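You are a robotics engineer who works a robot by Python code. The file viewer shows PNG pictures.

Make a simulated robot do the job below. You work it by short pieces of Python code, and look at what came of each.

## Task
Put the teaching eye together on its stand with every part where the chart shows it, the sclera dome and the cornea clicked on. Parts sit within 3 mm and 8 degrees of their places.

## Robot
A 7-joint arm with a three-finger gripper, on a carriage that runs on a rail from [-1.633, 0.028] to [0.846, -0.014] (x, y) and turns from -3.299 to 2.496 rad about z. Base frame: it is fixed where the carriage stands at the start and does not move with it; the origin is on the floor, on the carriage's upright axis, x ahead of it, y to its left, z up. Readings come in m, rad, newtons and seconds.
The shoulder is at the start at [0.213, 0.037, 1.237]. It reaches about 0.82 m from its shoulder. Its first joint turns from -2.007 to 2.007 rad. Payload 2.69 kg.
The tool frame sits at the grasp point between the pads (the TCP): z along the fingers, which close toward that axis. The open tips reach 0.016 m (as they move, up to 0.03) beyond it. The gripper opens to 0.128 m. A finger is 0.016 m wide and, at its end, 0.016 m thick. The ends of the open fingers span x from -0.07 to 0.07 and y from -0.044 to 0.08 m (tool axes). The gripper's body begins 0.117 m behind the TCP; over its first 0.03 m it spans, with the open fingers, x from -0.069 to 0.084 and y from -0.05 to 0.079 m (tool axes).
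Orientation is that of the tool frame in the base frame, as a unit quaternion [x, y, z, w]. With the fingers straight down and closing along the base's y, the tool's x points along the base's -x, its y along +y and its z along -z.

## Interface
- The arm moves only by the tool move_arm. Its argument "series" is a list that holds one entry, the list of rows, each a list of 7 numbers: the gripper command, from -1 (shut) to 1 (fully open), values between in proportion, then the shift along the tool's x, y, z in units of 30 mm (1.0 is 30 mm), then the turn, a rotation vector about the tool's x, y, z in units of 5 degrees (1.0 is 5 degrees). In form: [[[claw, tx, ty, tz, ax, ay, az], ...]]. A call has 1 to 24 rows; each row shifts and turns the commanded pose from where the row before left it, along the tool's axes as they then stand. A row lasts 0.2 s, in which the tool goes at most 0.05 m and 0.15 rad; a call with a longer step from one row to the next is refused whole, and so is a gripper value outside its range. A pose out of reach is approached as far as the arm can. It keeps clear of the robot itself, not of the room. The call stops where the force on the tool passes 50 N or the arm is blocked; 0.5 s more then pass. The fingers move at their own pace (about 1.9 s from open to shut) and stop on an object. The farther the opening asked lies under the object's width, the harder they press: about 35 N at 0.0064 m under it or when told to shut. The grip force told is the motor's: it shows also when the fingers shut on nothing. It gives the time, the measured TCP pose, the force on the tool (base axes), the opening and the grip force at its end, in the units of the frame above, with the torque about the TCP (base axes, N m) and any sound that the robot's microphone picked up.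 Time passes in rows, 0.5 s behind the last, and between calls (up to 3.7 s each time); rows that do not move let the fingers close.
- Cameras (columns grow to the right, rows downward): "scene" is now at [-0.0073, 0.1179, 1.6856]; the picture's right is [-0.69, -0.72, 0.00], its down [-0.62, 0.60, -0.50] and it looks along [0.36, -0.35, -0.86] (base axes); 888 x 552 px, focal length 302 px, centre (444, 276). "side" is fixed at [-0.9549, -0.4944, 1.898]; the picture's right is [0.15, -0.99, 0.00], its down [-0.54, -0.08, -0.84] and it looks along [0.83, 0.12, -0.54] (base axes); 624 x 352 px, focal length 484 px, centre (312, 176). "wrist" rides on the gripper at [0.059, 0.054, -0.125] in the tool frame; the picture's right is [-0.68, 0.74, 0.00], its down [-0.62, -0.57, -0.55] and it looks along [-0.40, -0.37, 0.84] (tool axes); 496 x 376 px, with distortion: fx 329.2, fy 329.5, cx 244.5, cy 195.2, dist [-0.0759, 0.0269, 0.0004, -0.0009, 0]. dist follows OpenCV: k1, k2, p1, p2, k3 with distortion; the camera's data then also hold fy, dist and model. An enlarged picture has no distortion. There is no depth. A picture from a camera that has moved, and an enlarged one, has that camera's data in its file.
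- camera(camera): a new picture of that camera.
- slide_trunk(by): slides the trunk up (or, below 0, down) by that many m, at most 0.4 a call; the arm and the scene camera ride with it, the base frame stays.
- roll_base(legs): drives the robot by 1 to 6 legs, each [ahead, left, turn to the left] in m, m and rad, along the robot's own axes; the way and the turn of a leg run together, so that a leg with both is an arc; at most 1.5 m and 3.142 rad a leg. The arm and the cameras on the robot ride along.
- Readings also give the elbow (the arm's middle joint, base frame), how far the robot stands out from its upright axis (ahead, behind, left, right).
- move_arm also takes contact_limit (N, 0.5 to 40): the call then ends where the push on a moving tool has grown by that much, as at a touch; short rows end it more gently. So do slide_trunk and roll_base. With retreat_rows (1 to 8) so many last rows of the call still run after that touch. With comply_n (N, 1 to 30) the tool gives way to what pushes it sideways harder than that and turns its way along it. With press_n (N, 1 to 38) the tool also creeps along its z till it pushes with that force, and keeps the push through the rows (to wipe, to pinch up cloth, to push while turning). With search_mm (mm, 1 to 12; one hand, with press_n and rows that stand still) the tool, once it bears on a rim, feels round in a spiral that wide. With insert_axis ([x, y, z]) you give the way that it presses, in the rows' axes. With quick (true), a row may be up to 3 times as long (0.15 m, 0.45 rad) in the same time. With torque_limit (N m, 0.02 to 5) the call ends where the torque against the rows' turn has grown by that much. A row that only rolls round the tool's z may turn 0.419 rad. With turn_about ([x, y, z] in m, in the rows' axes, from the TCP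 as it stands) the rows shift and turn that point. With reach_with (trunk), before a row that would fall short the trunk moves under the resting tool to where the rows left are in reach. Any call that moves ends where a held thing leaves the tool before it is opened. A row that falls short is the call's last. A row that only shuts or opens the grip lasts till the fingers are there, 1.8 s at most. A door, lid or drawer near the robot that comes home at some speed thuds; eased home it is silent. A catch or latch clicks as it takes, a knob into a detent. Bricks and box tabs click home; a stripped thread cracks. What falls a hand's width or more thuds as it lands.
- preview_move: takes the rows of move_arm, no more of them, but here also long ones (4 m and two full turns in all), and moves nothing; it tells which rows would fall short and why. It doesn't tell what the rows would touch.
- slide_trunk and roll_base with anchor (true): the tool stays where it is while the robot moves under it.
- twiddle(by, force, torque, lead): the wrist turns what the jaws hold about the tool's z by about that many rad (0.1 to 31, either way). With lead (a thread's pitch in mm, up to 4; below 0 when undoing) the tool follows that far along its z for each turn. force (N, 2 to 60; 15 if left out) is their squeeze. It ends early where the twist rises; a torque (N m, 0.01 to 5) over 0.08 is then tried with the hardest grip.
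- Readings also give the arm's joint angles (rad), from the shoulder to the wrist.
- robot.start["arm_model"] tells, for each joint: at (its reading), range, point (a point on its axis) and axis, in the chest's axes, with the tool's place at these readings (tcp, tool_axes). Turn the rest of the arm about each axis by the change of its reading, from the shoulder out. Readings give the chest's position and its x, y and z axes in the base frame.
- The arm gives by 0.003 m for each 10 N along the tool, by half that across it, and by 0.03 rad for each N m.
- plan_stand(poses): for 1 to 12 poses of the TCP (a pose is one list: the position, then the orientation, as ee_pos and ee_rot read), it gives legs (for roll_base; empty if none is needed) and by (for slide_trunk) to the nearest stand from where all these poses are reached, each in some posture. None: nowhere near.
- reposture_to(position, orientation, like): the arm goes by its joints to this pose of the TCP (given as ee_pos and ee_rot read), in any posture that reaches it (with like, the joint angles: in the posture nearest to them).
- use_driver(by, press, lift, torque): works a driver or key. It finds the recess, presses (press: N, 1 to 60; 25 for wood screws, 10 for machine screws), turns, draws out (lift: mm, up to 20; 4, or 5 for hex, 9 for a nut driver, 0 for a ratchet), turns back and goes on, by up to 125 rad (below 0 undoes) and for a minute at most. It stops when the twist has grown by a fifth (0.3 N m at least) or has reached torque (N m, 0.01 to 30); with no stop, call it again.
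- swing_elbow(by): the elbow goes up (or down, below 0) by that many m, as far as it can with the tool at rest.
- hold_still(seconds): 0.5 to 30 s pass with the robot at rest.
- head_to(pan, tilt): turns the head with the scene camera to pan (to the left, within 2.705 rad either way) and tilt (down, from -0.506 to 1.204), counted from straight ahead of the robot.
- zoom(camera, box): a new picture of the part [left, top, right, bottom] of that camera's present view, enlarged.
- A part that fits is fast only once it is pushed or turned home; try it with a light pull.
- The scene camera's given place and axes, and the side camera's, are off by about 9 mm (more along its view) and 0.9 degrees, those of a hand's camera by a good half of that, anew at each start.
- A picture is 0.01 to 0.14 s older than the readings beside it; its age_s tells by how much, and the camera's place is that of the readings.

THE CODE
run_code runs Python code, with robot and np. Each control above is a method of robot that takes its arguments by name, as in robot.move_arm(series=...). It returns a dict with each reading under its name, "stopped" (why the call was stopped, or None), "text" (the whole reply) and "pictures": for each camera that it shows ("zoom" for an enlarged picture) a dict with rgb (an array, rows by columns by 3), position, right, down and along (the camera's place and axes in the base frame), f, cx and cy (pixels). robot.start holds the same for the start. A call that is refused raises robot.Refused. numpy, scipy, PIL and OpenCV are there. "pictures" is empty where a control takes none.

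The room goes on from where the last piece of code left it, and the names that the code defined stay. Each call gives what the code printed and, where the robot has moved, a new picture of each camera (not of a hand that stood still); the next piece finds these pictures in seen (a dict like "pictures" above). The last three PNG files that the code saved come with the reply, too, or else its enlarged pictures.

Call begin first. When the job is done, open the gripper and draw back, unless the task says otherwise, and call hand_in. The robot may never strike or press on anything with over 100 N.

Request:
begin()

```text
The code runs in /workdir/runs/start0.
time_s: 0.0
ee_pos: [0.578, 0.0414, 1.1974]
ee_rot: [0.001, 1.0, 0.0, 0.0]
ft_force: [0.1, -0.2, -0.1]
wrist_torque: [0.02, -0.02, 0.0]
opening: 0.128
gripper_force: 0.1
joint angles: [-0.236, 0.222, 0.354, 1.529, -0.435, 1.496, -0.422]
elbow: [0.3437, 0.0395, 1.5156]
trunk travel left (down, up): [-0.874, 0.116]
robot x, y, heading: [0.0014, -0.0, 0.003]
stands out: [1.058, 1.845, 0.231, 0.218]
chest position: [0.0004, 0.0, 1.2573]
chest axes: [[1.0, 0.0, 0.0], [0.0, 1.0, 0.0], [0.0, 0.0, 1.0]]
head pan, tilt: [-0.766, 1.045]
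at 0 s; pictures: scene, wrist, side
```

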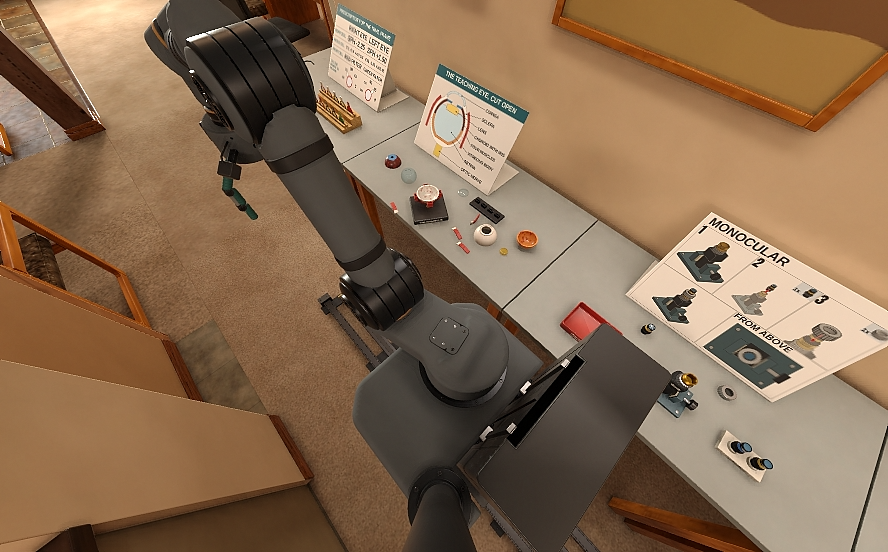

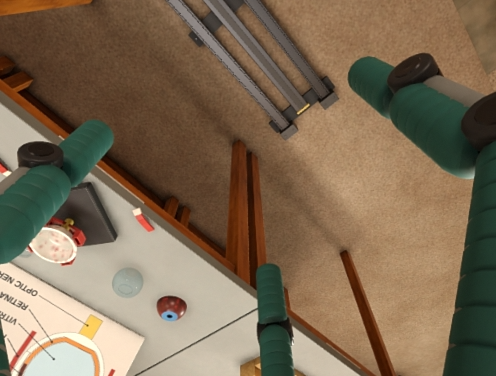

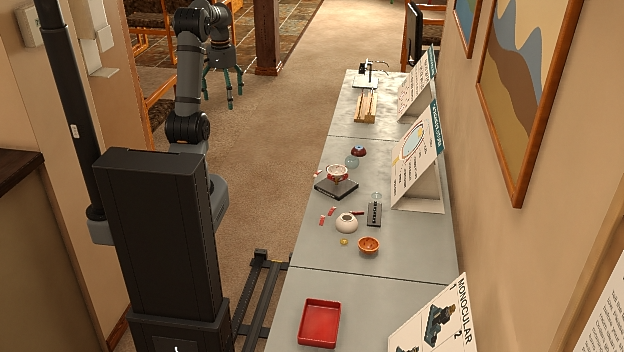

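```python
print(robot.start.keys())
print(robot.start['arm_model'])
from PIL import Image
def save(p,name): Image.fromarray(p['rgb']).save(name)
r=robot.zoom(camera='scene',box=[405,55,545,205]); save(r['pictures']['zoom'],'a.png'); print({k:v for k,v in r['pictures']['zoom'].items() if k!='rgb'}, r['pictures']['zoom']['rgb'].shape)
r=robot.zoom(camera='scene',box=[375,140,555,270]); save(r['pictures']['zoom'],'b.png')
r=robot.zoom(camera='side',box=[295,135,415,265]); save(r['pictures']['zoom'],'c.png')
```

```text
dict_keys(['stopped', 'text', 'time_s', 'ee_pos', 'ee_rot', 'ft_force', 'wrist_torque', 'opening', 'gripper_force', 'joint angles', 'elbow', 'trunk travel left (down, up)', 'robot x, y, heading', 'stands out', 'chest position', 'chest axes', 'head pan, tilt', 'pictures', 'arm_model'])
{'at': [-0.2351, 0.22235, 0.35343, 1.52838, -0.43459, 1.4961, -0.42202], 'range': [[-1.95477, 1.95477], [-2.35619, 2.35619], [-0.31416, 2.70526], [0.03491, 2.56563], [-2.86234, 2.86234], [-2.86234, 2.86234], [-3.00197, 3.00197]], 'point': [[0.06, 0.0, -0.1], [0.2127, 0.0366, -0.02], [0.2127, 0.0366, 0.0], [0.345, 0.0382, 0.2573], [0.4268, 0.0393, 0.2679], [0.5777, 0.0412, 0.2194], [0.5777, 0.0412, 0.1494]], 'axis': [[0.0, 0.0, -1.0], [0.0, 0.0, -1.0], [-0.0127, 0.9999, 0.0], [-0.0127, 0.9999, 0.0], [0.9519, 0.0121, -0.3061], [0.3546, 0.79, -0.5002], [0.0, 0.0, -1.0]], 'slides': [False, False, False, False, False, False, False], 'tcp': [0.5777, 0.0412, -0.0606], 'tool_axes': [[-1.0, -0.0001, 0.0], [-0.0001, 1.0, 0.0], [0.0, 0.0, -1.0]]}
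{'position': array([-0.0073,  0.1179,  1.6856]), 'right': array([-0.6939, -0.7201,  0.    ]), 'down': array([-0.6229,  0.6002, -0.5017]), 'along': array([ 0.3613, -0.3481, -0.865 ]), 'f': 1111.0, 'cx': 329.9, 'cy': 813.3, 'age_s': 0.047} (552, 888, 3)
at 0 s; pictures: a.png, b.png, c.png
```

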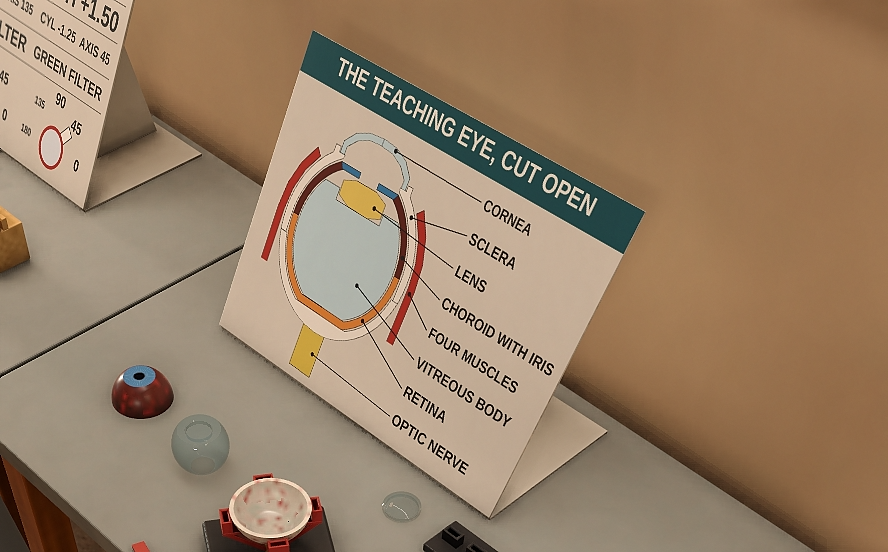

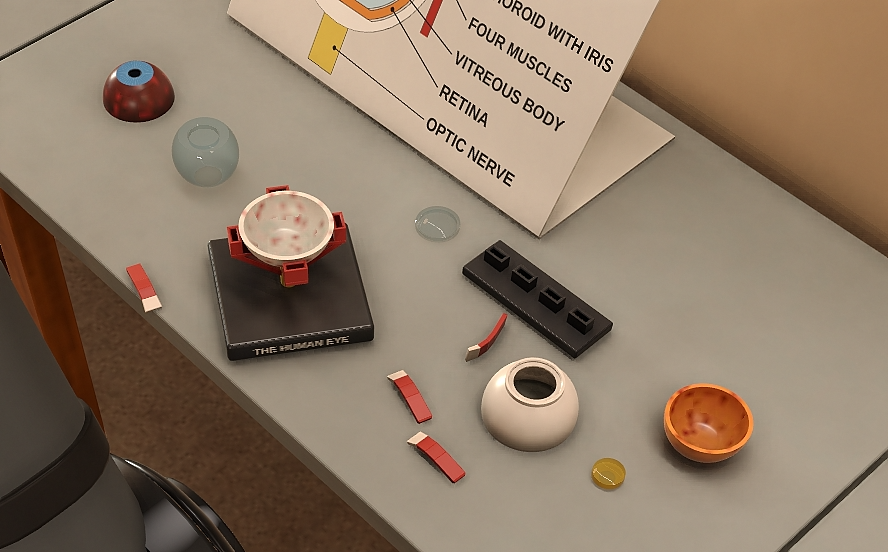

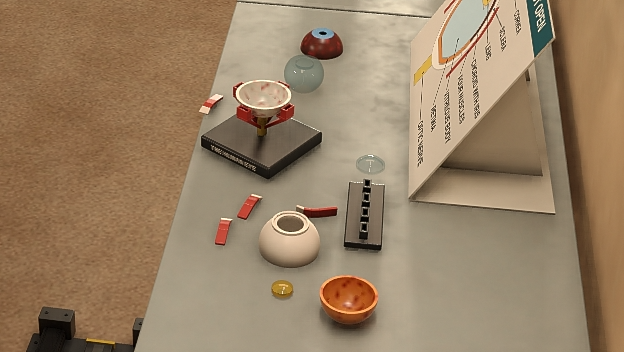

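```python
r=robot.zoom(camera='scene',box=[420,85,480,160]); save(r['pictures']['zoom'],'a.png')
r=robot.zoom(camera='scene',box=[385,175,475,230]); save(r['pictures']['zoom'],'b.png')
r=robot.zoom(camera='scene',box=[440,190,530,260]); save(r['pictures']['zoom'],'c.png')
print(robot.start['pictures']['wrist'].keys())
print({k:v for k,v in robot.start['pictures']['wrist'].items() if k!='rgb'})
```

```text
dict_keys(['position', 'right', 'down', 'along', 'f', 'cx', 'cy', 'fy', 'dist', 'model', 'age_s', 'rgb'])
{'position': array([0.5188, 0.0962, 1.3212]), 'right': array([ 6.762e-01,  7.367e-01, -5.000e-04]), 'down': array([ 0.6166, -0.5655,  0.5477]), 'along': array([ 0.4032, -0.3707, -0.8367]), 'f': 329.2, 'cx': 244.5, 'cy': 195.2, 'fy': 329.5, 'dist': array([-0.0759,  0.0269,  0.0004, -0.0009,  0.    ]), 'model': 'radial', 'age_s': 0.027}
at 0 s; pictures: a.png, b.png, c.png
```

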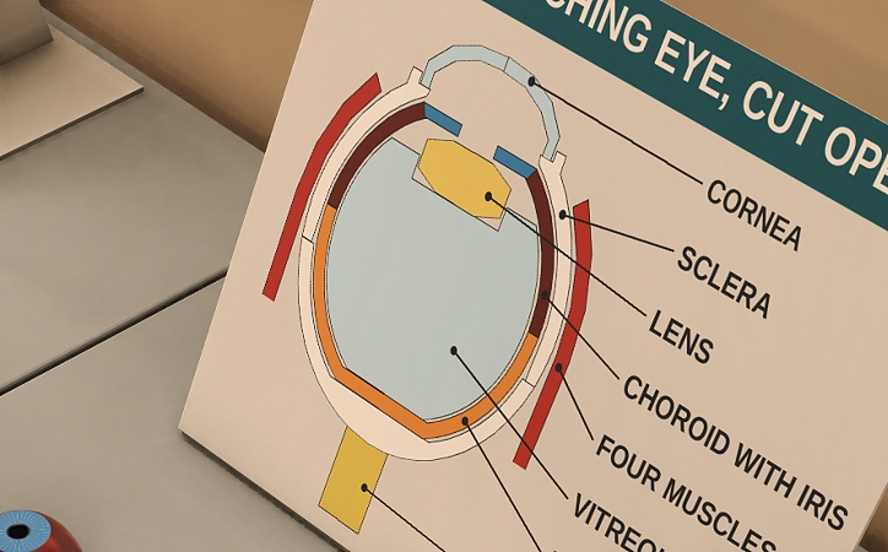

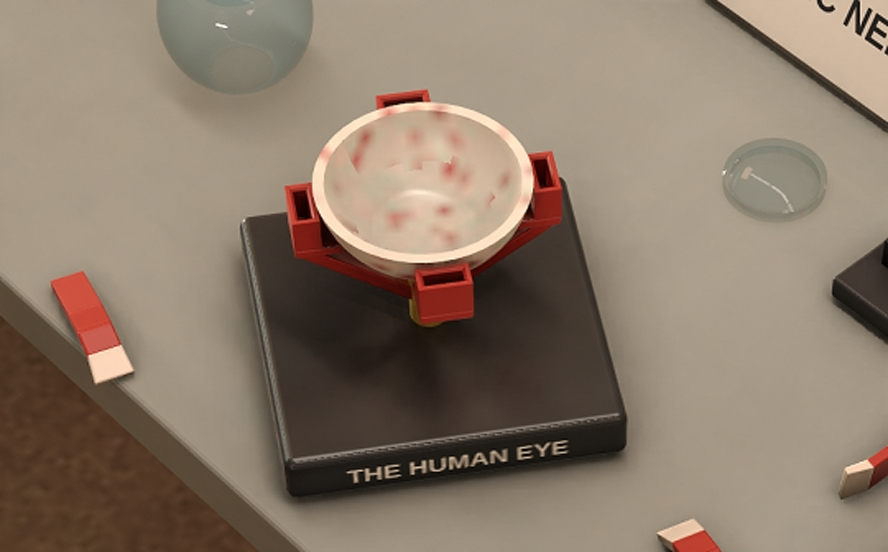

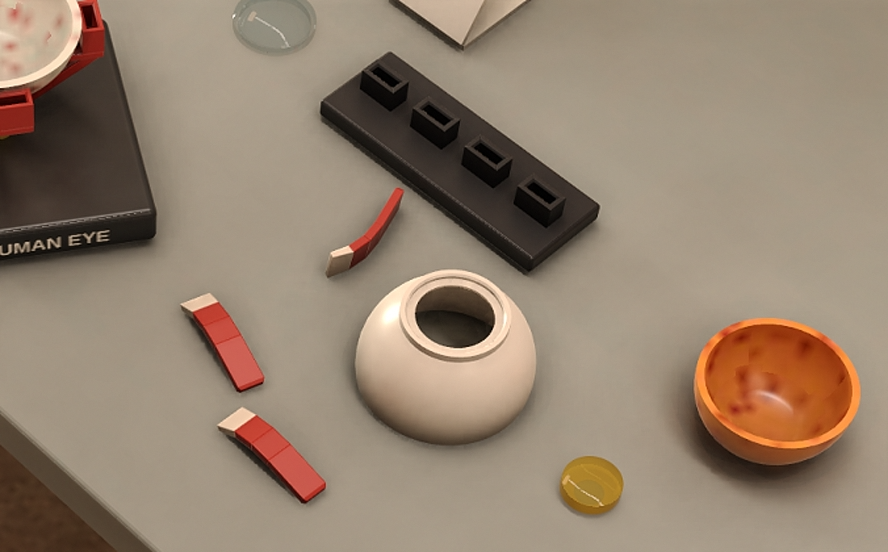

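```python
import cv2
from scipy.spatial.transform import Rotation as Rot
np.set_printoptions(precision=4,suppress=True,linewidth=150)
def ray(p,u,v):
    x=(u-p['cx'])/p['f']; y=(v-p['cy'])/p.get('fy',p['f'])
    if 'dist' in p and p['dist'] is not None and np.any(p['dist']):
        K=np.array([[p['f'],0,p['cx']],[0,p.get('fy',p['f']),p['cy']],[0,0,1]])
        x,y=cv2.undistortPoints(np.array([[[u,v]]],float),K,np.array(p['dist']))[0,0]
    d=np.array(p['right'])*x+np.array(p['down'])*y+np.array(p['along'])
    return np.array(p['position']),d/np.linalg.norm(d)
def tri(obs):
    A=np.zeros((3,3));b=np.zeros(3);rs=[]
    for p,u,v in obs:
        o,d=ray(p,u,v);M=np.eye(3)-np.outer(d,d);A+=M;b+=M@o;rs.append((o,M))
    X=np.linalg.solve(A,b)
    return X,[round(float(np.linalg.norm(M@(X-o))),4) for o,M in rs]
def onz(p,u,v,z):
    o,d=ray(p,u,v);return o+d*(z-o[2])/d[2]
def proj(p,X):
    X=np.atleast_2d(X)-p['position']
    c=np.stack([X@p['right'],X@p['down'],X@p['along']],1)
    x=c[:,0]/c[:,2];y=c[:,1]/c[:,2]
    if 'dist' in p and p['dist'] is not None:
        k1,k2,p1,p2,k3=p['dist'];r2=x*x+y*y;g=1+k1*r2+k2*r2**2+k3*r2**3
        x,y=x*g+2*p1*x*y+p2*(r2+2*x*x),y*g+p1*(r2+2*y*y)+2*p2*x*y
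    return np.stack([x*p['f']+p['cx'],y*p.get('fy',p['f'])+p['cy']],1)
zs=robot.zoom(camera='scene',box=[375,140,555,270])['pictures']['zoom']
zd=robot.zoom(camera='side',box=[295,135,415,265])['pictures']['zoom']
for n,a,b in [('pupil',(134,72),(323,32)),('lens',(608,472),(282,287)),('cornea',(437,222),(370,163)),('scl top',(535,380),(290,221)),('ret rim',(708,416),(349,293)),('cup rim',(286,226),(263,94)),('vit',(205,152),(303,73)),('m1',(143,287),(211,103)),('m2',(410,396),(249,207)),('m3',(436,456),(223,231)),('m4',(488,340),(317,211))]:
    print(n,tri([(zs,*a),(zd,*b)]))
```

```text
pupil (array([ 0.8556, -0.4287,  0.8868]), [0.0052, 0.0052])
lens (array([ 0.2665, -0.4202,  0.8585]), [0.0039, 0.0039])
cornea (array([ 0.5458, -0.5159,  0.8588]), [0.0046, 0.0046])
scl top (array([ 0.35  , -0.4211,  0.896 ]), [0.0041, 0.0041])
ret rim (array([ 0.2388, -0.5009,  0.8829]), [0.0038, 0.0038])
cup rim (array([ 0.5702, -0.3625,  0.9418]), [0.0045, 0.0045])
vit (array([ 0.7304, -0.4078,  0.8848]), [0.0056, 0.0056])
m1 (array([ 0.6646, -0.2784,  0.8604]), [0.0056, 0.0056])
m2 (array([ 0.4271, -0.3625,  0.8549]), [0.0055, 0.0055])
m3 (array([ 0.3711, -0.3352,  0.8547]), [0.0053, 0.0053])
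m4 (array([ 0.4232, -0.4508,  0.859 ]), [0.0031, 0.0031])
at 0 s; pictures: 008_zoom.png, 009_zoom.png
```

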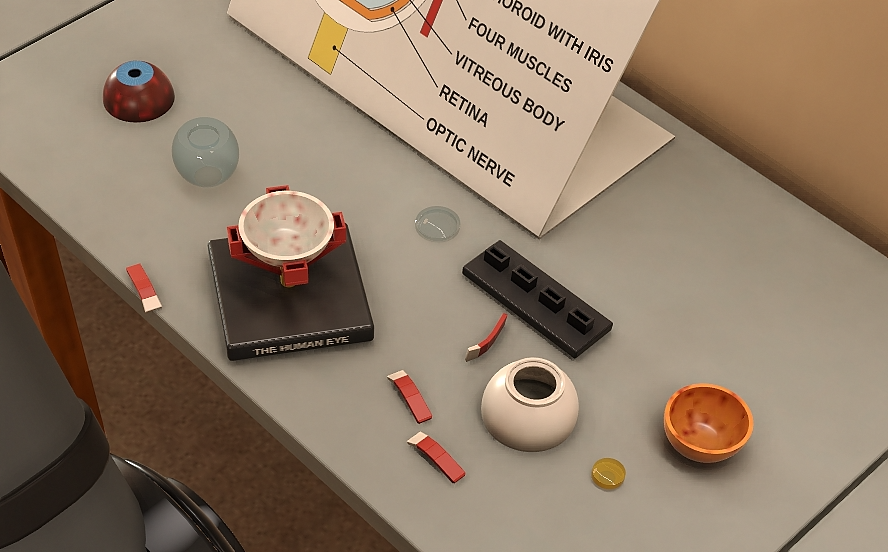

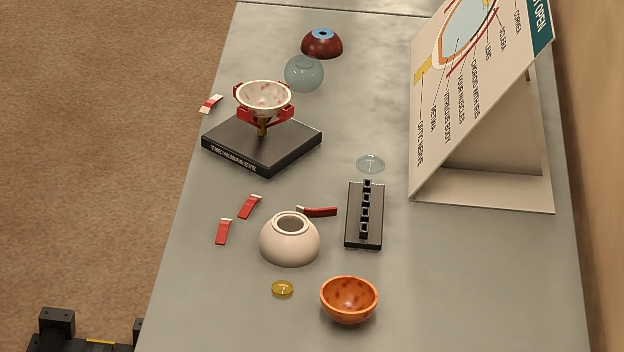

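```python
S={'last':robot.start,'g':1.0}
def upd(r):
    S['last']=r; return r
def pose():
    r=S['last']; return np.array(r['ee_pos']),Rot.from_quat(r['ee_rot'])
def brief(r):
    R=Rot.from_quat(r['ee_rot']).as_matrix()
    s=f"pos {np.array(r['ee_pos'])} z {R[:,2].round(3)} x {R[:,0].round(3)} F {r['ft_force']} T {r['wrist_torque']} open {r['opening']} gf {r['gripper_force']} stop {r['stopped']}"
    for l in r['text'].split('\n'):
        if not any(l.startswith(k) for k in ['time_s','ee_pos','ee_rot','ft_force','wrist_torque','opening','gripper_force','joint angles','elbow','trunk travel','robot x','stands out','chest','head pan']): s+=' | '+l
    print(s)
def rows_to(p0,R0,p1,R1,g,step=0.03,astep=0.12,n=None):
    dp=np.array(p1)-p0; w=(R0.inv()*R1).as_rotvec()
    if n is None: n=max(1,int(np.ceil(max(np.linalg.norm(dp)/step,np.linalg.norm(w)/astep))))
    rows=[];R=R0
    for i in range(n):
        rows.append([float(g)]+list(map(float,R.inv().apply(dp/n)/0.03))+list(map(float,np.degrees(w/n)/5)))
        R=R*Rot.from_rotvec(w/n)
    return rows
def go(p=None,R=None,g=None,step=0.03,astep=0.12,quiet=False,**kw):
    p0,R0=pose()
    if p is None:p=p0
    if R is None:R=R0
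    if g is None:g=S['g']
    S['g']=g
    rows=rows_to(p0,R0,p,R,g,step,astep)
    for i in range(0,len(rows),24):
        r=upd(robot.move_arm(series=[rows[i:i+24]],**kw))
        if r['stopped']:break
    if not quiet or r['stopped']: brief(r)
    return r
def prev(p,R):
    p0,R0=pose()
    rows=rows_to(p0,R0,p,R,S['g'],0.05,0.15)
    if len(rows)>24: rows=rows_to(p0,R0,p,R,S['g'],n=24)
    r=robot.preview_move(series=[rows]); return r['text']
def down(yaw):
    return Rot.from_euler('z',yaw,degrees=True)*Rot.from_quat([0,1,0,0])
def gval(w): return float(np.clip(w/0.064-1,-1,1))
print(prev([0.5,-0.33,1.12],down(0)))
r=go([0.5,-0.33,1.12],down(0))
print(r['text'])
```

```text
every row is in reach
pos [ 0.5032 -0.3314  1.1193] z [-0.002  0.004 -1.   ] x [-1.    -0.002  0.002] F [0.1, -0.4, -0.1] T [0.03, 0.02, 0.01] open 0.128 gf 0.1 stop None | joints allow a turn about the tool's z of: [4.363, -2.094]
time_s: 3.1
ee_pos: [0.5032, -0.3314, 1.1193]
ee_rot: [-0.001, 1.0, 0.002, -0.001]
ft_force: [0.1, -0.4, -0.1]
wrist_torque: [0.03, 0.02, 0.01]
opening: 0.128
gripper_force: 0.1
joint angles: [0.384, 0.363, 0.564, 1.517, -0.346, 1.251, -1.096]
elbow: [0.3371, -0.1801, 1.4827]
joints allow a turn about the tool's z of: [4.363, -2.094]
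trunk travel left (down, up): [-0.874, 0.116]
robot x, y, heading: [0.0014, -0.0, 0.003]
stands out: [1.058, 1.845, 0.231, 0.388]
chest position: [0.0004, -0.0002, 1.2573]
chest axes: [[1.0, 0.0, 0.0], [0.0, 1.0, 0.0002], [0.0, -0.0002, 1.0]]
head pan, tilt: [-0.766, 1.045]
at 3 s; pictures: scene, wrist, side
```

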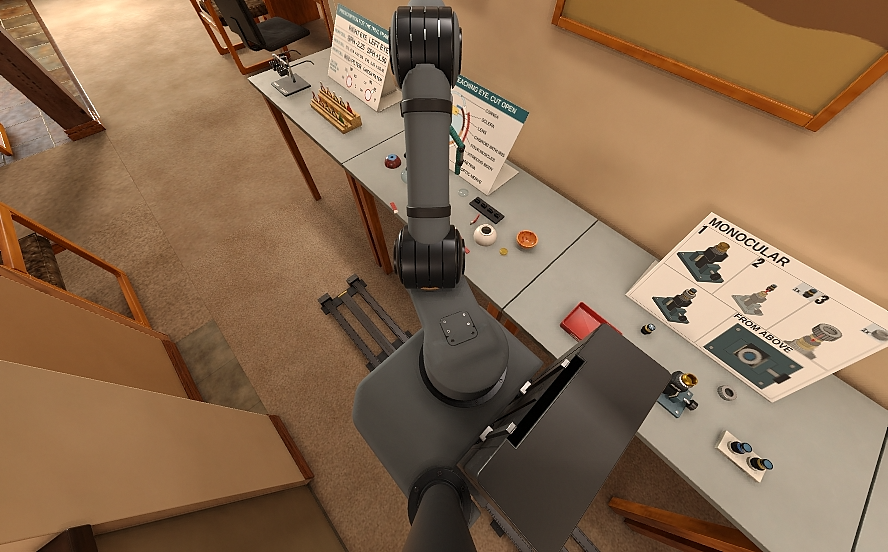

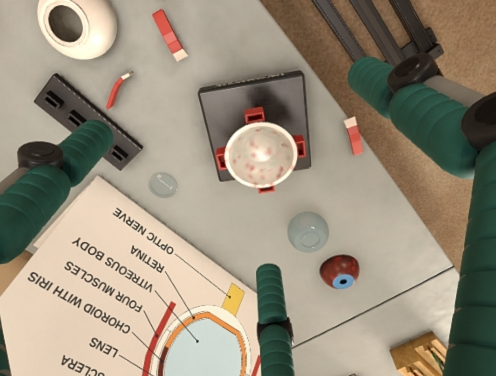

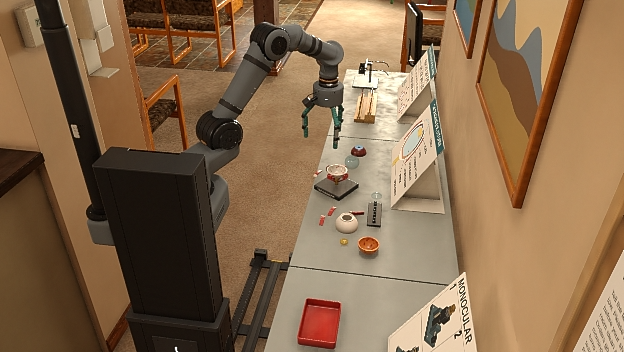

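```python
import time
r=go([0.5,-0.33,1.12],down(0))
r=go([0.5,-0.33,1.12],down(0))
t=time.time()
z=robot.zoom(camera='wrist',box=[200,100,320,200]);print(time.time()-t); print(z.keys()); z=z['pictures']['zoom']
print({k:v for k,v in z.items() if k!='rgb'}, z['rgb'].shape)
save(z,'a.png')
p,R=pose()
print(R.inv().apply(z['position']-p),R.inv().apply(z['right']),R.inv().apply(z['down']),R.inv().apply(z['along']))
```

```text
pos [ 0.498  -0.3303  1.12  ] z [ 0.     0.002 -1.   ] x [-1.  0.  0.] F [-0.2, -0.2, 0.1] T [-0.01, 0.0, -0.01] open 0.128 gf 0.1 stop None | joints allow a turn about the tool's z of: [4.363, -2.094]
pos [ 0.4973 -0.3299  1.1191] z [ 0.     0.002 -1.   ] x [-1.  0.  0.] F [-0.4, 0.7, -0.1] T [-0.01, 0.03, 0.01] open 0.128 gf 0.0 stop None | joints allow a turn about the tool's z of: [4.363, -2.094]
1.0890841484069824
dict_keys(['stopped', 'text', '3.71 times; it has an f, cx and cy of its own', 'pictures'])
{'position': array([ 0.4396, -0.2763,  1.2442]), 'right': array([0.676 , 0.737 , 0.0001]), 'down': array([ 0.617 , -0.5659,  0.547 ]), 'along': array([ 0.4031, -0.3697, -0.8372]), 'f': 1222.4, 'cx': 189.5, 'cy': 357.1, 'age_s': 0.024} (375, 496, 3)
[ 0.0577  0.0539 -0.125 ] [-0.676   0.737   0.0014] [-0.617  -0.5648 -0.5481] [-0.4031 -0.3714  0.8365]
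at 4 s; pictures: scene, wrist, side, a.png
```

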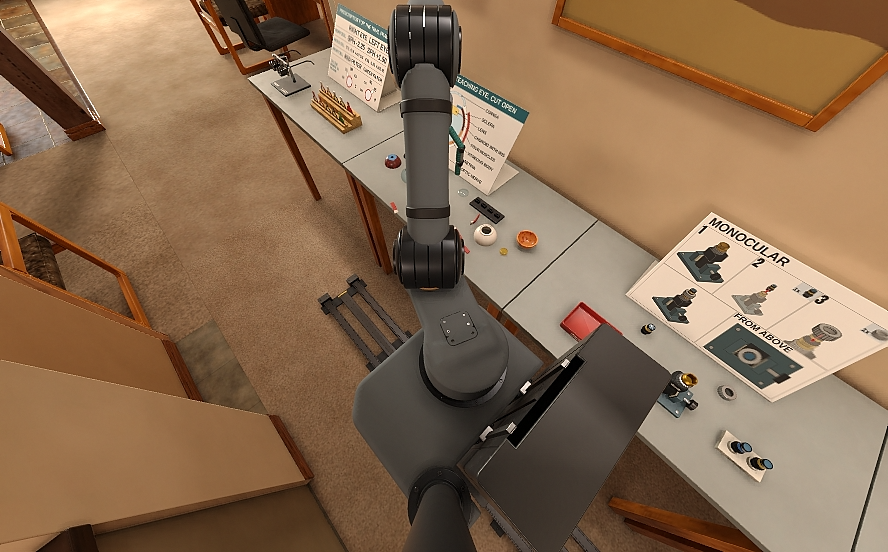

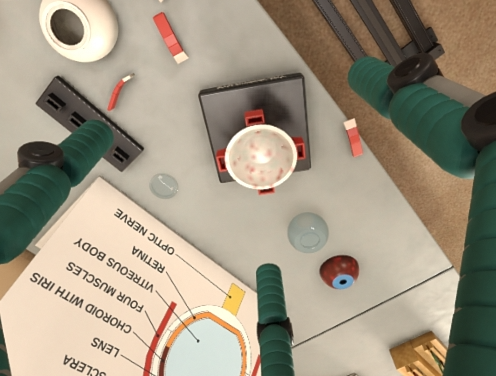

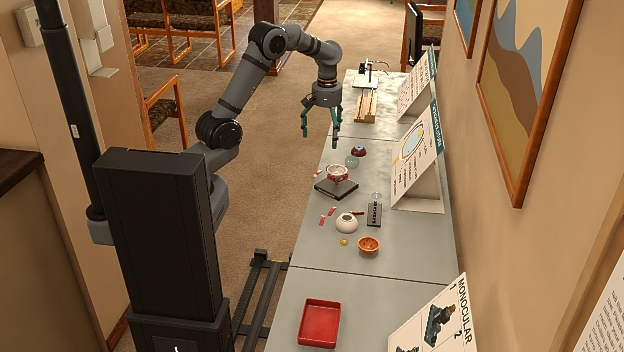

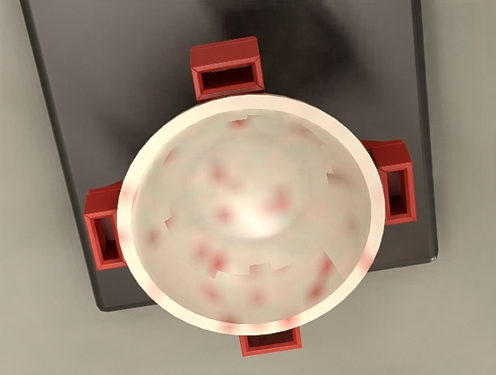

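```python
def gray(p): return cv2.cvtColor(p['rgb'],cv2.COLOR_RGB2GRAY).astype(np.float32)
ref=None
def shot():
    global ref
    z=robot.zoom(camera='wrist',box=[200,100,320,200])['pictures']['zoom']
    g=gray(z)
    if ref is None: ref=g
    m=cv2.matchTemplate(g,ref[70:340,100:400],cv2.TM_CCOEFF_NORMED);_,_,_,l=cv2.minMaxLoc(m)
    print('    cam',z['position'],z['along'],'shift',l[0]-100,l[1]-70)
shot()
for i in range(2):
    r=upd(robot.hold_still(seconds=0.5)); print(r['ee_pos'],r['ee_rot'],r['joint angles']); shot()
for d in [0,0,0.002,0.002,-0.002,-0.002,0.02,-0.02]:
    r=upd(robot.move_arm(series=[[[1,-d/0.03,0,0,0,0,0]]])); print(d,r['ee_pos'],r['ee_rot'],r['joint angles'], r['pictures'].keys()); shot()
```

```text
cam [ 0.4396 -0.2763  1.2442] [ 0.4031 -0.3697 -0.8372] shift 0 0
[0.4973, -0.3296, 1.1191] [0.0, 1.0, -0.004, 0.003] [0.372, 0.377, 0.541, 1.553, -0.337, 1.22, -1.086]
    cam [ 0.438  -0.2742  1.243 ] [ 0.4091 -0.3754 -0.8317] shift -1 -6
[0.4973, -0.3298, 1.1191] [0.0, 1.0, -0.003, 0.003] [0.374, 0.377, 0.541, 1.552, -0.337, 1.222, -1.086]
    cam [ 0.438  -0.2744  1.2431] [ 0.4087 -0.3754 -0.8319] shift 0 -6
0 [0.4973, -0.3298, 1.1191] [0.0, 1.0, -0.003, 0.003] [0.374, 0.377, 0.541, 1.552, -0.337, 1.222, -1.086] dict_keys([])
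    cam [ 0.438  -0.2744  1.2431] [ 0.4087 -0.3754 -0.832 ] shift 0 -6
0 [0.4972, -0.3298, 1.1191] [0.0, 1.0, -0.003, 0.003] [0.374, 0.377, 0.543, 1.552, -0.337, 1.222, -1.086] dict_keys([])
    cam [ 0.438  -0.2744  1.243 ] [ 0.4086 -0.3753 -0.832 ] shift 0 -6
0.002 [0.5006, -0.3298, 1.119] [0.0, 1.0, -0.003, 0.003] [0.374, 0.372, 0.55, 1.539, -0.34, 1.229, -1.086] dict_keys([])
    cam [ 0.4415 -0.2763  1.2431] [ 0.4098 -0.3751 -0.8315] shift -4 -12
0.002 [0.5045, -0.3304, 1.1186] [0.0, 1.0, -0.003, 0.003] [0.374, 0.368, 0.553, 1.534, -0.34, 1.232, -1.082] dict_keys([])
    cam [ 0.4438 -0.2755  1.2421] [ 0.4062 -0.3771 -0.8324] shift -11 -15
-0.002 [0.502, -0.3293, 1.1194] [0.0, 1.0, -0.003, 0.003] [0.372, 0.374, 0.543, 1.545, -0.339, 1.227, -1.084] dict_keys([])
    cam [ 0.4405 -0.2738  1.2444] [ 0.4098 -0.3768 -0.8307] shift -7 -12
-0.002 [0.4994, -0.3295, 1.1207] [0.0, 1.0, -0.003, 0.004] [0.372, 0.375, 0.539, 1.555, -0.337, 1.222, -1.086] dict_keys([])
    cam [ 0.4386 -0.274   1.2442] [ 0.4093 -0.3753 -0.8316] shift -2 -5
0.02 [0.5182, -0.3265, 1.1219] [0.001, 1.0, -0.003, 0.001] [0.372, 0.34, 0.588, 1.461, -0.36, 1.281, -1.066] dict_keys([])
    cam [ 0.4581 -0.2723  1.2446] [ 0.4052 -0.3749 -0.8339] shift -52 -50
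-0.02 [0.4969, -0.3275, 1.1197] [0.0, 1.0, -0.002, 0.003] [0.374, 0.375, 0.536, 1.559, -0.339, 1.222, -1.084] dict_keys([])
    cam [ 0.4381 -0.2731  1.2448] [ 0.4092 -0.3756 -0.8315] shift 1 0
at 9 s; pictures: scene, wrist, side, 033_zoom.png, 035_zoom.png, 037_zoom.png
```

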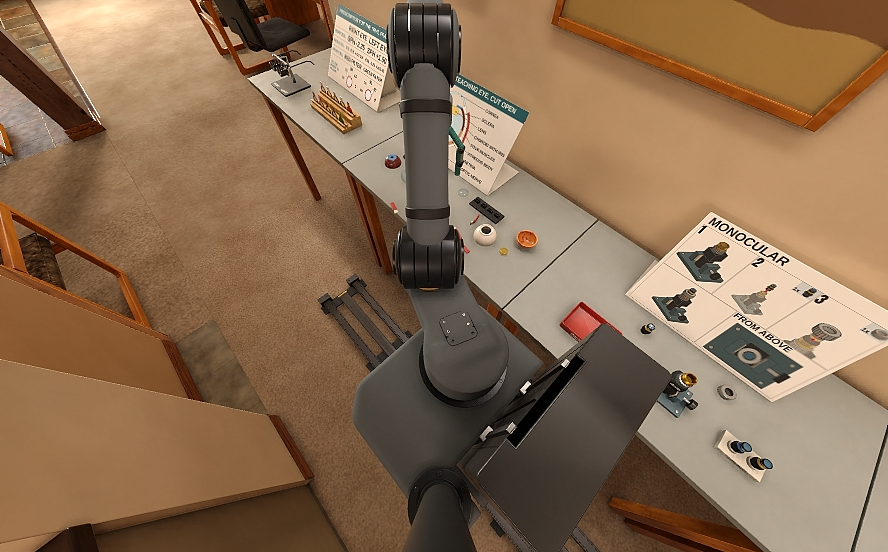

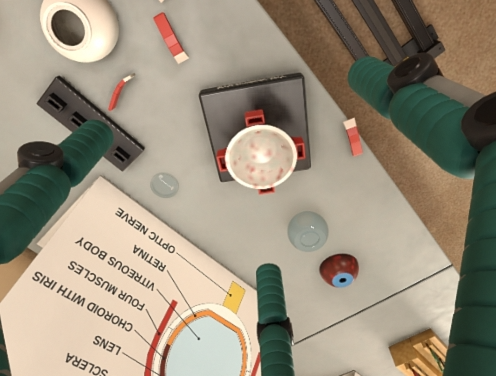

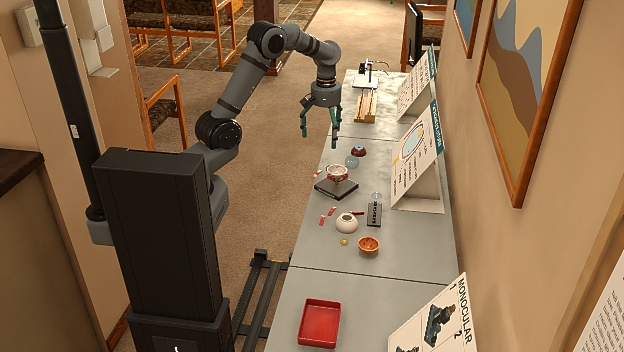

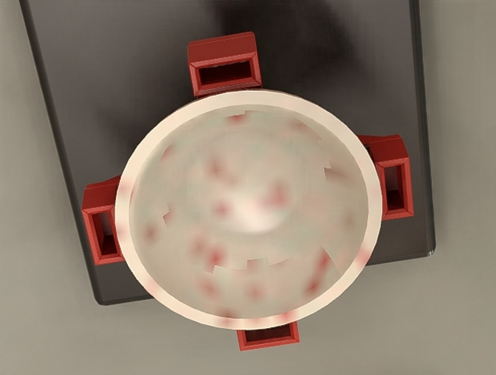

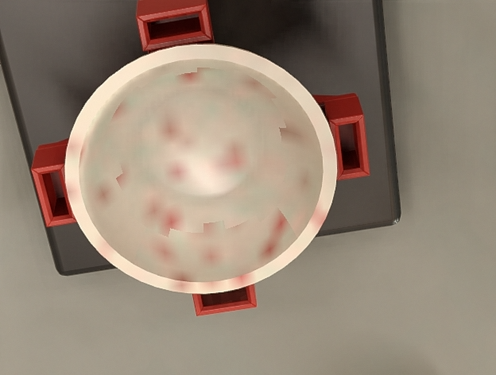

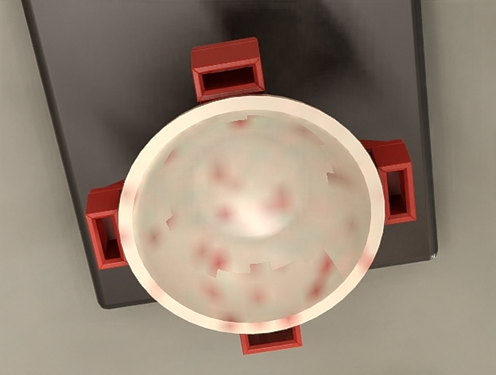

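```python
for i in range(3):
    r=upd(robot.hold_still(seconds=1.0)); print(r['time_s'],r['ee_pos'],r['ee_rot'])
for d in [(0,0,-0.03),(0,0,0.03),(0.03,0,0),(-0.03,0,0),(0,0.03,0),(0,-0.03,0)]:
    n=10
    row=[1,-d[0]/0.03/n,d[1]/0.03/n,-d[2]/0.03/n,0,0,0]
    r=upd(robot.move_arm(series=[[row]*n])); print(d,r['time_s'],r['ee_pos'],r['ee_rot'])
    for i in range(2):
        r=upd(robot.move_arm(series=[[[1,0,0,0,0,0,0]]*5])); print('    ',r['time_s'],r['ee_pos'],r['ee_rot'],r['ft_force'])
```

```text
10.5 [0.4971, -0.3294, 1.1202] [0.0, 1.0, -0.003, 0.001]
11.5 [0.4971, -0.3294, 1.1202] [0.0, 1.0, -0.003, 0.001]
12.5 [0.4971, -0.3294, 1.1202] [0.0, 1.0, -0.003, 0.001]
(0, 0, -0.03) 14.9 [0.4986, -0.3305, 1.089] [0.0, 1.0, -0.003, 0.001]
     15.9 [0.4987, -0.3306, 1.089] [0.0, 1.0, -0.003, 0.001] [0.4, -0.2, 0.8]
     17.0 [0.4987, -0.3305, 1.089] [0.0, 1.0, -0.003, 0.001] [-0.5, -1.3, -0.1]
(0, 0, 0.03) 19.3 [0.4987, -0.329, 1.1191] [0.0, 1.0, -0.003, 0.001]
     20.4 [0.4988, -0.3288, 1.1187] [0.0, 1.0, -0.003, 0.001] [-0.3, -0.7, 0.2]
     21.5 [0.4988, -0.3288, 1.1187] [0.0, 1.0, -0.003, 0.001] [0.5, -0.2, -0.1]
(0.03, 0, 0) 23.8 [0.5281, -0.3298, 1.1187] [0.0, 1.0, -0.003, 0.0]
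     24.9 [0.5281, -0.3296, 1.1191] [0.0, 1.0, -0.003, 0.001] [0.3, -0.5, -0.3]
     26.0 [0.528, -0.3296, 1.1191] [0.0, 1.0, -0.003, 0.001] [0.0, 0.3, -0.4]
(-0.03, 0, 0) 28.4 [0.5003, -0.3289, 1.1196] [0.0, 1.0, -0.003, 0.002]
     29.5 [0.5005, -0.3285, 1.1196] [0.0, 1.0, -0.003, 0.001] [-0.5, 0.2, 0.6]
     30.6 [0.5005, -0.3285, 1.1196] [0.0, 1.0, -0.003, 0.001] [0.0, 0.4, -0.9]
(0, 0.03, 0) 33.0 [0.4982, -0.2984, 1.1195] [0.0, 1.0, -0.003, 0.001]
     34.1 [0.4984, -0.2986, 1.1194] [0.0, 1.0, -0.003, 0.001] [-0.6, 1.6, -0.2]
     35.2 [0.4984, -0.2986, 1.1194] [0.0, 1.0, -0.003, 0.001] [0.1, 0.5, -0.4]
(0, -0.03, 0) 37.6 [0.4972, -0.3288, 1.1191] [0.0, 1.0, -0.002, 0.001]
     38.6 [0.4973, -0.3284, 1.1192] [0.0, 1.0, -0.003, 0.001] [0.5, -0.3, -0.7]
     39.7 [0.4973, -0.3284, 1.1192] [0.0, 1.0, -0.003, 0.001] [-0.2, 0.0, 0.5]
at 40 s; pictures: scene, wrist, side
```

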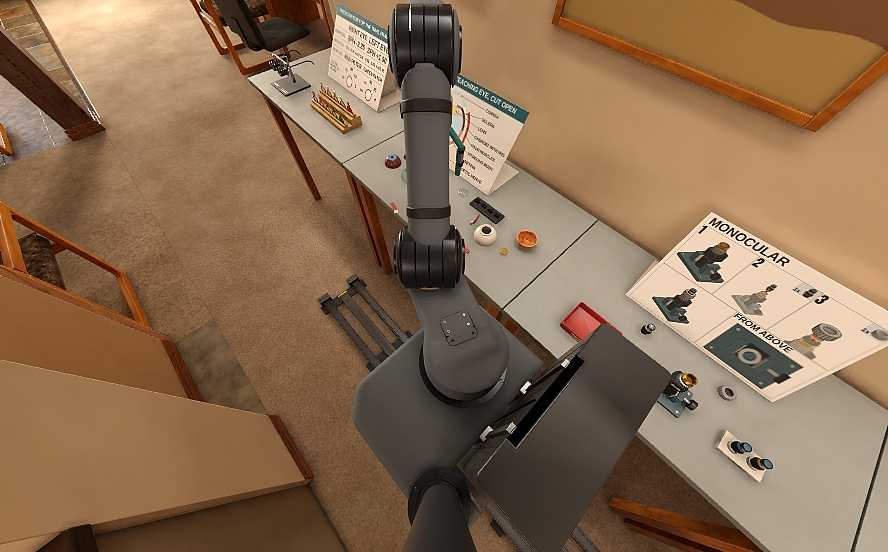

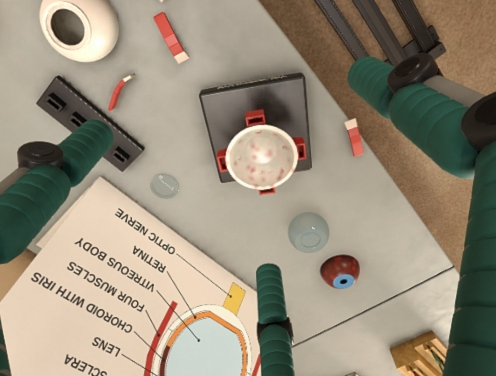

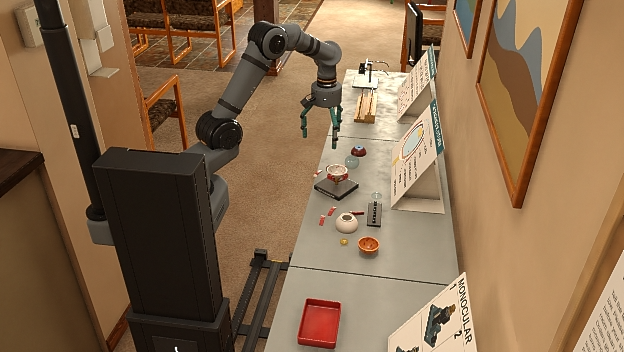

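```python
S['cp']=np.array([0.4984,-0.3291,1.1194]); S['cR']=Rot.from_quat([0,1,-0.003,0.001])
LOG=[]
def meas(r=None):
    r=r or S['last']; return np.array(r['ee_pos']),Rot.from_quat(r['ee_rot'])
def pose(): return S['cp'].copy(),S['cR']
def resync():
    S['cp'],S['cR']=meas()
def run(rows,gain=0.0,**kw):
    r=upd(robot.move_arm(series=[rows],**kw))
    p,R=pose()
    for w in rows:
        p=p+R.apply(np.array(w[1:4])*0.03); R=R*Rot.from_rotvec(np.radians(np.array(w[4:7])*5))
    S['cp'],S['cR']=p,R; S['g']=rows[-1][0]
    pm,Rm=meas()
    LOG.append((p,R,pm,Rm,r['stopped']))
    if r['stopped'] or 'press_n' in kw or 'comply_n' in kw or np.linalg.norm(pm-p)>0.008: resync()
    return r
def blend(k=0.25):
    p,R=pose();pm,Rm=meas()
    S['cp']=p+k*(pm-p); S['cR']=R*Rot.from_rotvec(k*(R.inv()*Rm).as_rotvec())
def go(p=None,R=None,g=None,step=0.025,astep=0.1,quiet=False,settle=4,k=0.2,**kw):
    p0,R0=pose()
    if p is None:p=p0
    if R is None:R=R0
    if g is None:g=S['g']
    rows=rows_to(p0,R0,p,R,g,step,astep)+[[float(g),0,0,0,0,0,0]]*settle
    for i in range(0,len(rows),24):
        r=run(rows[i:i+24],**kw)
        if r['stopped']:break
    pm,Rm=meas()
    if not quiet or r['stopped']:
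        print('err mm',((pm-np.array(p))*1000).round(1),'deg',np.degrees((Rm*R.inv()).as_rotvec()).round(2),end=' '); brief(r)
    if not r['stopped'] and k: blend(k)
    return r
def brief(r):
    R=Rot.from_quat(r['ee_rot']).as_matrix()
    s=f"pos {np.array(r['ee_pos'])} F {r['ft_force']} T {r['wrist_torque']} open {r['opening']} gf {r['gripper_force']} stop {r['stopped']}"
    for l in r['text'].split('\n'):
        if not any(l.startswith(k) for k in ['time_s','ee_pos','ee_rot','ft_force','wrist_torque','opening','gripper_force','joint angles','joints allow','elbow','trunk travel','robot x','stands out','chest','head pan']): s+=' | '+l
    print(s)
def tag(z):
    z=dict(z); z['cp'],z['cR']=pose(); z['mp'],z['mR']=meas(); z['opening']=S['last']['opening']; return z
def wfull(): return tag(robot.camera(camera='wrist')['pictures']['wrist'])
def wzoom(box): return tag(robot.zoom(camera='wrist',box=[float(b) for b in box])['pictures']['zoom'])
def wat(X,mag,full=None):
    full=full or wfull()
    u,v=proj(full,np.array(X))[0]; w=496/mag/2;h=376/mag/2
    u=np.clip(u,w,496-w); v=np.clip(v,h,376-h)
    return wzoom([u-w,v-h,u+w,v+h])
def sheet(ims,name,cols=3,scale=1):
    ims=[i['rgb'] if isinstance(i,dict) else i for i in ims]
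    H=max(i.shape[0] for i in ims);W=max(i.shape[1] for i in ims)
    rows=(len(ims)+cols-1)//cols
    o=np.zeros((rows*H,cols*W,3),np.uint8)
    for k,i in enumerate(ims): o[k//cols*H:k//cols*H+i.shape[0],k%cols*W:k%cols*W+i.shape[1]]=i
    if scale!=1:o=cv2.resize(o,None,fx=scale,fy=scale,interpolation=cv2.INTER_CUBIC)
    Image.fromarray(o).save(name)
cup=np.array([0.570,-0.3625,0.940])
CAL=[]
for yaw in [0,50,100,-45,-90,-135,-180,-225]:
    go(cup+[0,0,0.10],down(yaw),k=0)
    f=wfull(); z=wat(cup,2.4,f); CAL.append((f,z))
sheet([c[1] for c in CAL],'a.png',cols=4)
sheet([c[0] for c in CAL],'b.png',cols=4)
```

```text
err mm [0.5 1.7 1.5] deg [-0.34 -0.11  0.  ] pos [ 0.5705 -0.3608  1.0415] F [0.3, -0.2, -0.2] T [0.01, 0.04, 0.03] open 0.128 gf 0.1 stop None | mean force: [0.44, -0.06, -0.24]
err mm [0.6 1.  0.1] deg [ 0.15 -0.06  0.05] pos [ 0.5706 -0.3615  1.0401] F [0.1, -0.5, 0.0] T [0.01, -0.03, -0.01] open 0.128 gf 0.0 stop None | mean force: [-0.36, -0.1, 0.03]
err mm [ 1.3  0.7 -0.5] deg [ 0.09 -0.07  0.07] pos [ 0.5713 -0.3618  1.0395] F [0.1, 0.0, -0.6] T [0.02, -0.01, 0.01] open 0.128 gf 0.1 stop None | mean force: [0.16, -0.25, 0.04]
err mm [ 0.3 -0.6  0.5] deg [0.09 0.21 0.18] pos [ 0.5703 -0.3631  1.0405] F [0.1, 0.4, -1.1] T [0.01, 0.01, -0.04] open 0.128 gf 0.0 stop None | mean force: [-0.03, -0.24, -0.29]
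err mm [ 0.2 -1.2  0.1] deg [ 0.16  0.   -0.  ] pos [ 0.5702 -0.3637  1.0401] F [0.6, -0.3, -0.6] T [0.01, -0.01, -0.01] open 0.128 gf 0.1 stop None | mean force: [0.02, 0.04, 0.45]
err mm [2.1 0.5 0.8] deg [0.   0.   0.28] pos [ 0.5721 -0.362   1.0408] F [0.4, 0.4, 0.4] T [-0.01, 0.01, 0.01] open 0.128 gf 0.1 stop None | mean force: [0.18, -0.2, -0.37]
err mm [ 0.1 -1.5  0.5] deg [ 0.   -0.23 -0.  ] pos [ 0.5701 -0.364   1.0405] F [0.0, 0.0, -0.3] T [-0.03, 0.03, -0.01] open 0.128 gf 0.0 stop None | mean force: [-0.17, 0.02, -0.13]
err mm [ 0.2  0.6 -0.3] deg [ 0.21 -0.09  0.08] pos [ 0.5702 -0.3619  1.0397] F [0.2, 0.4, 0.0] T [0.0, 0.02, -0.01] open 0.128 gf 0.1 stop None | mean force: [-0.12, 0.06, -0.21]
at 64 s; pictures: scene, wrist, side, a.png, b.png
```

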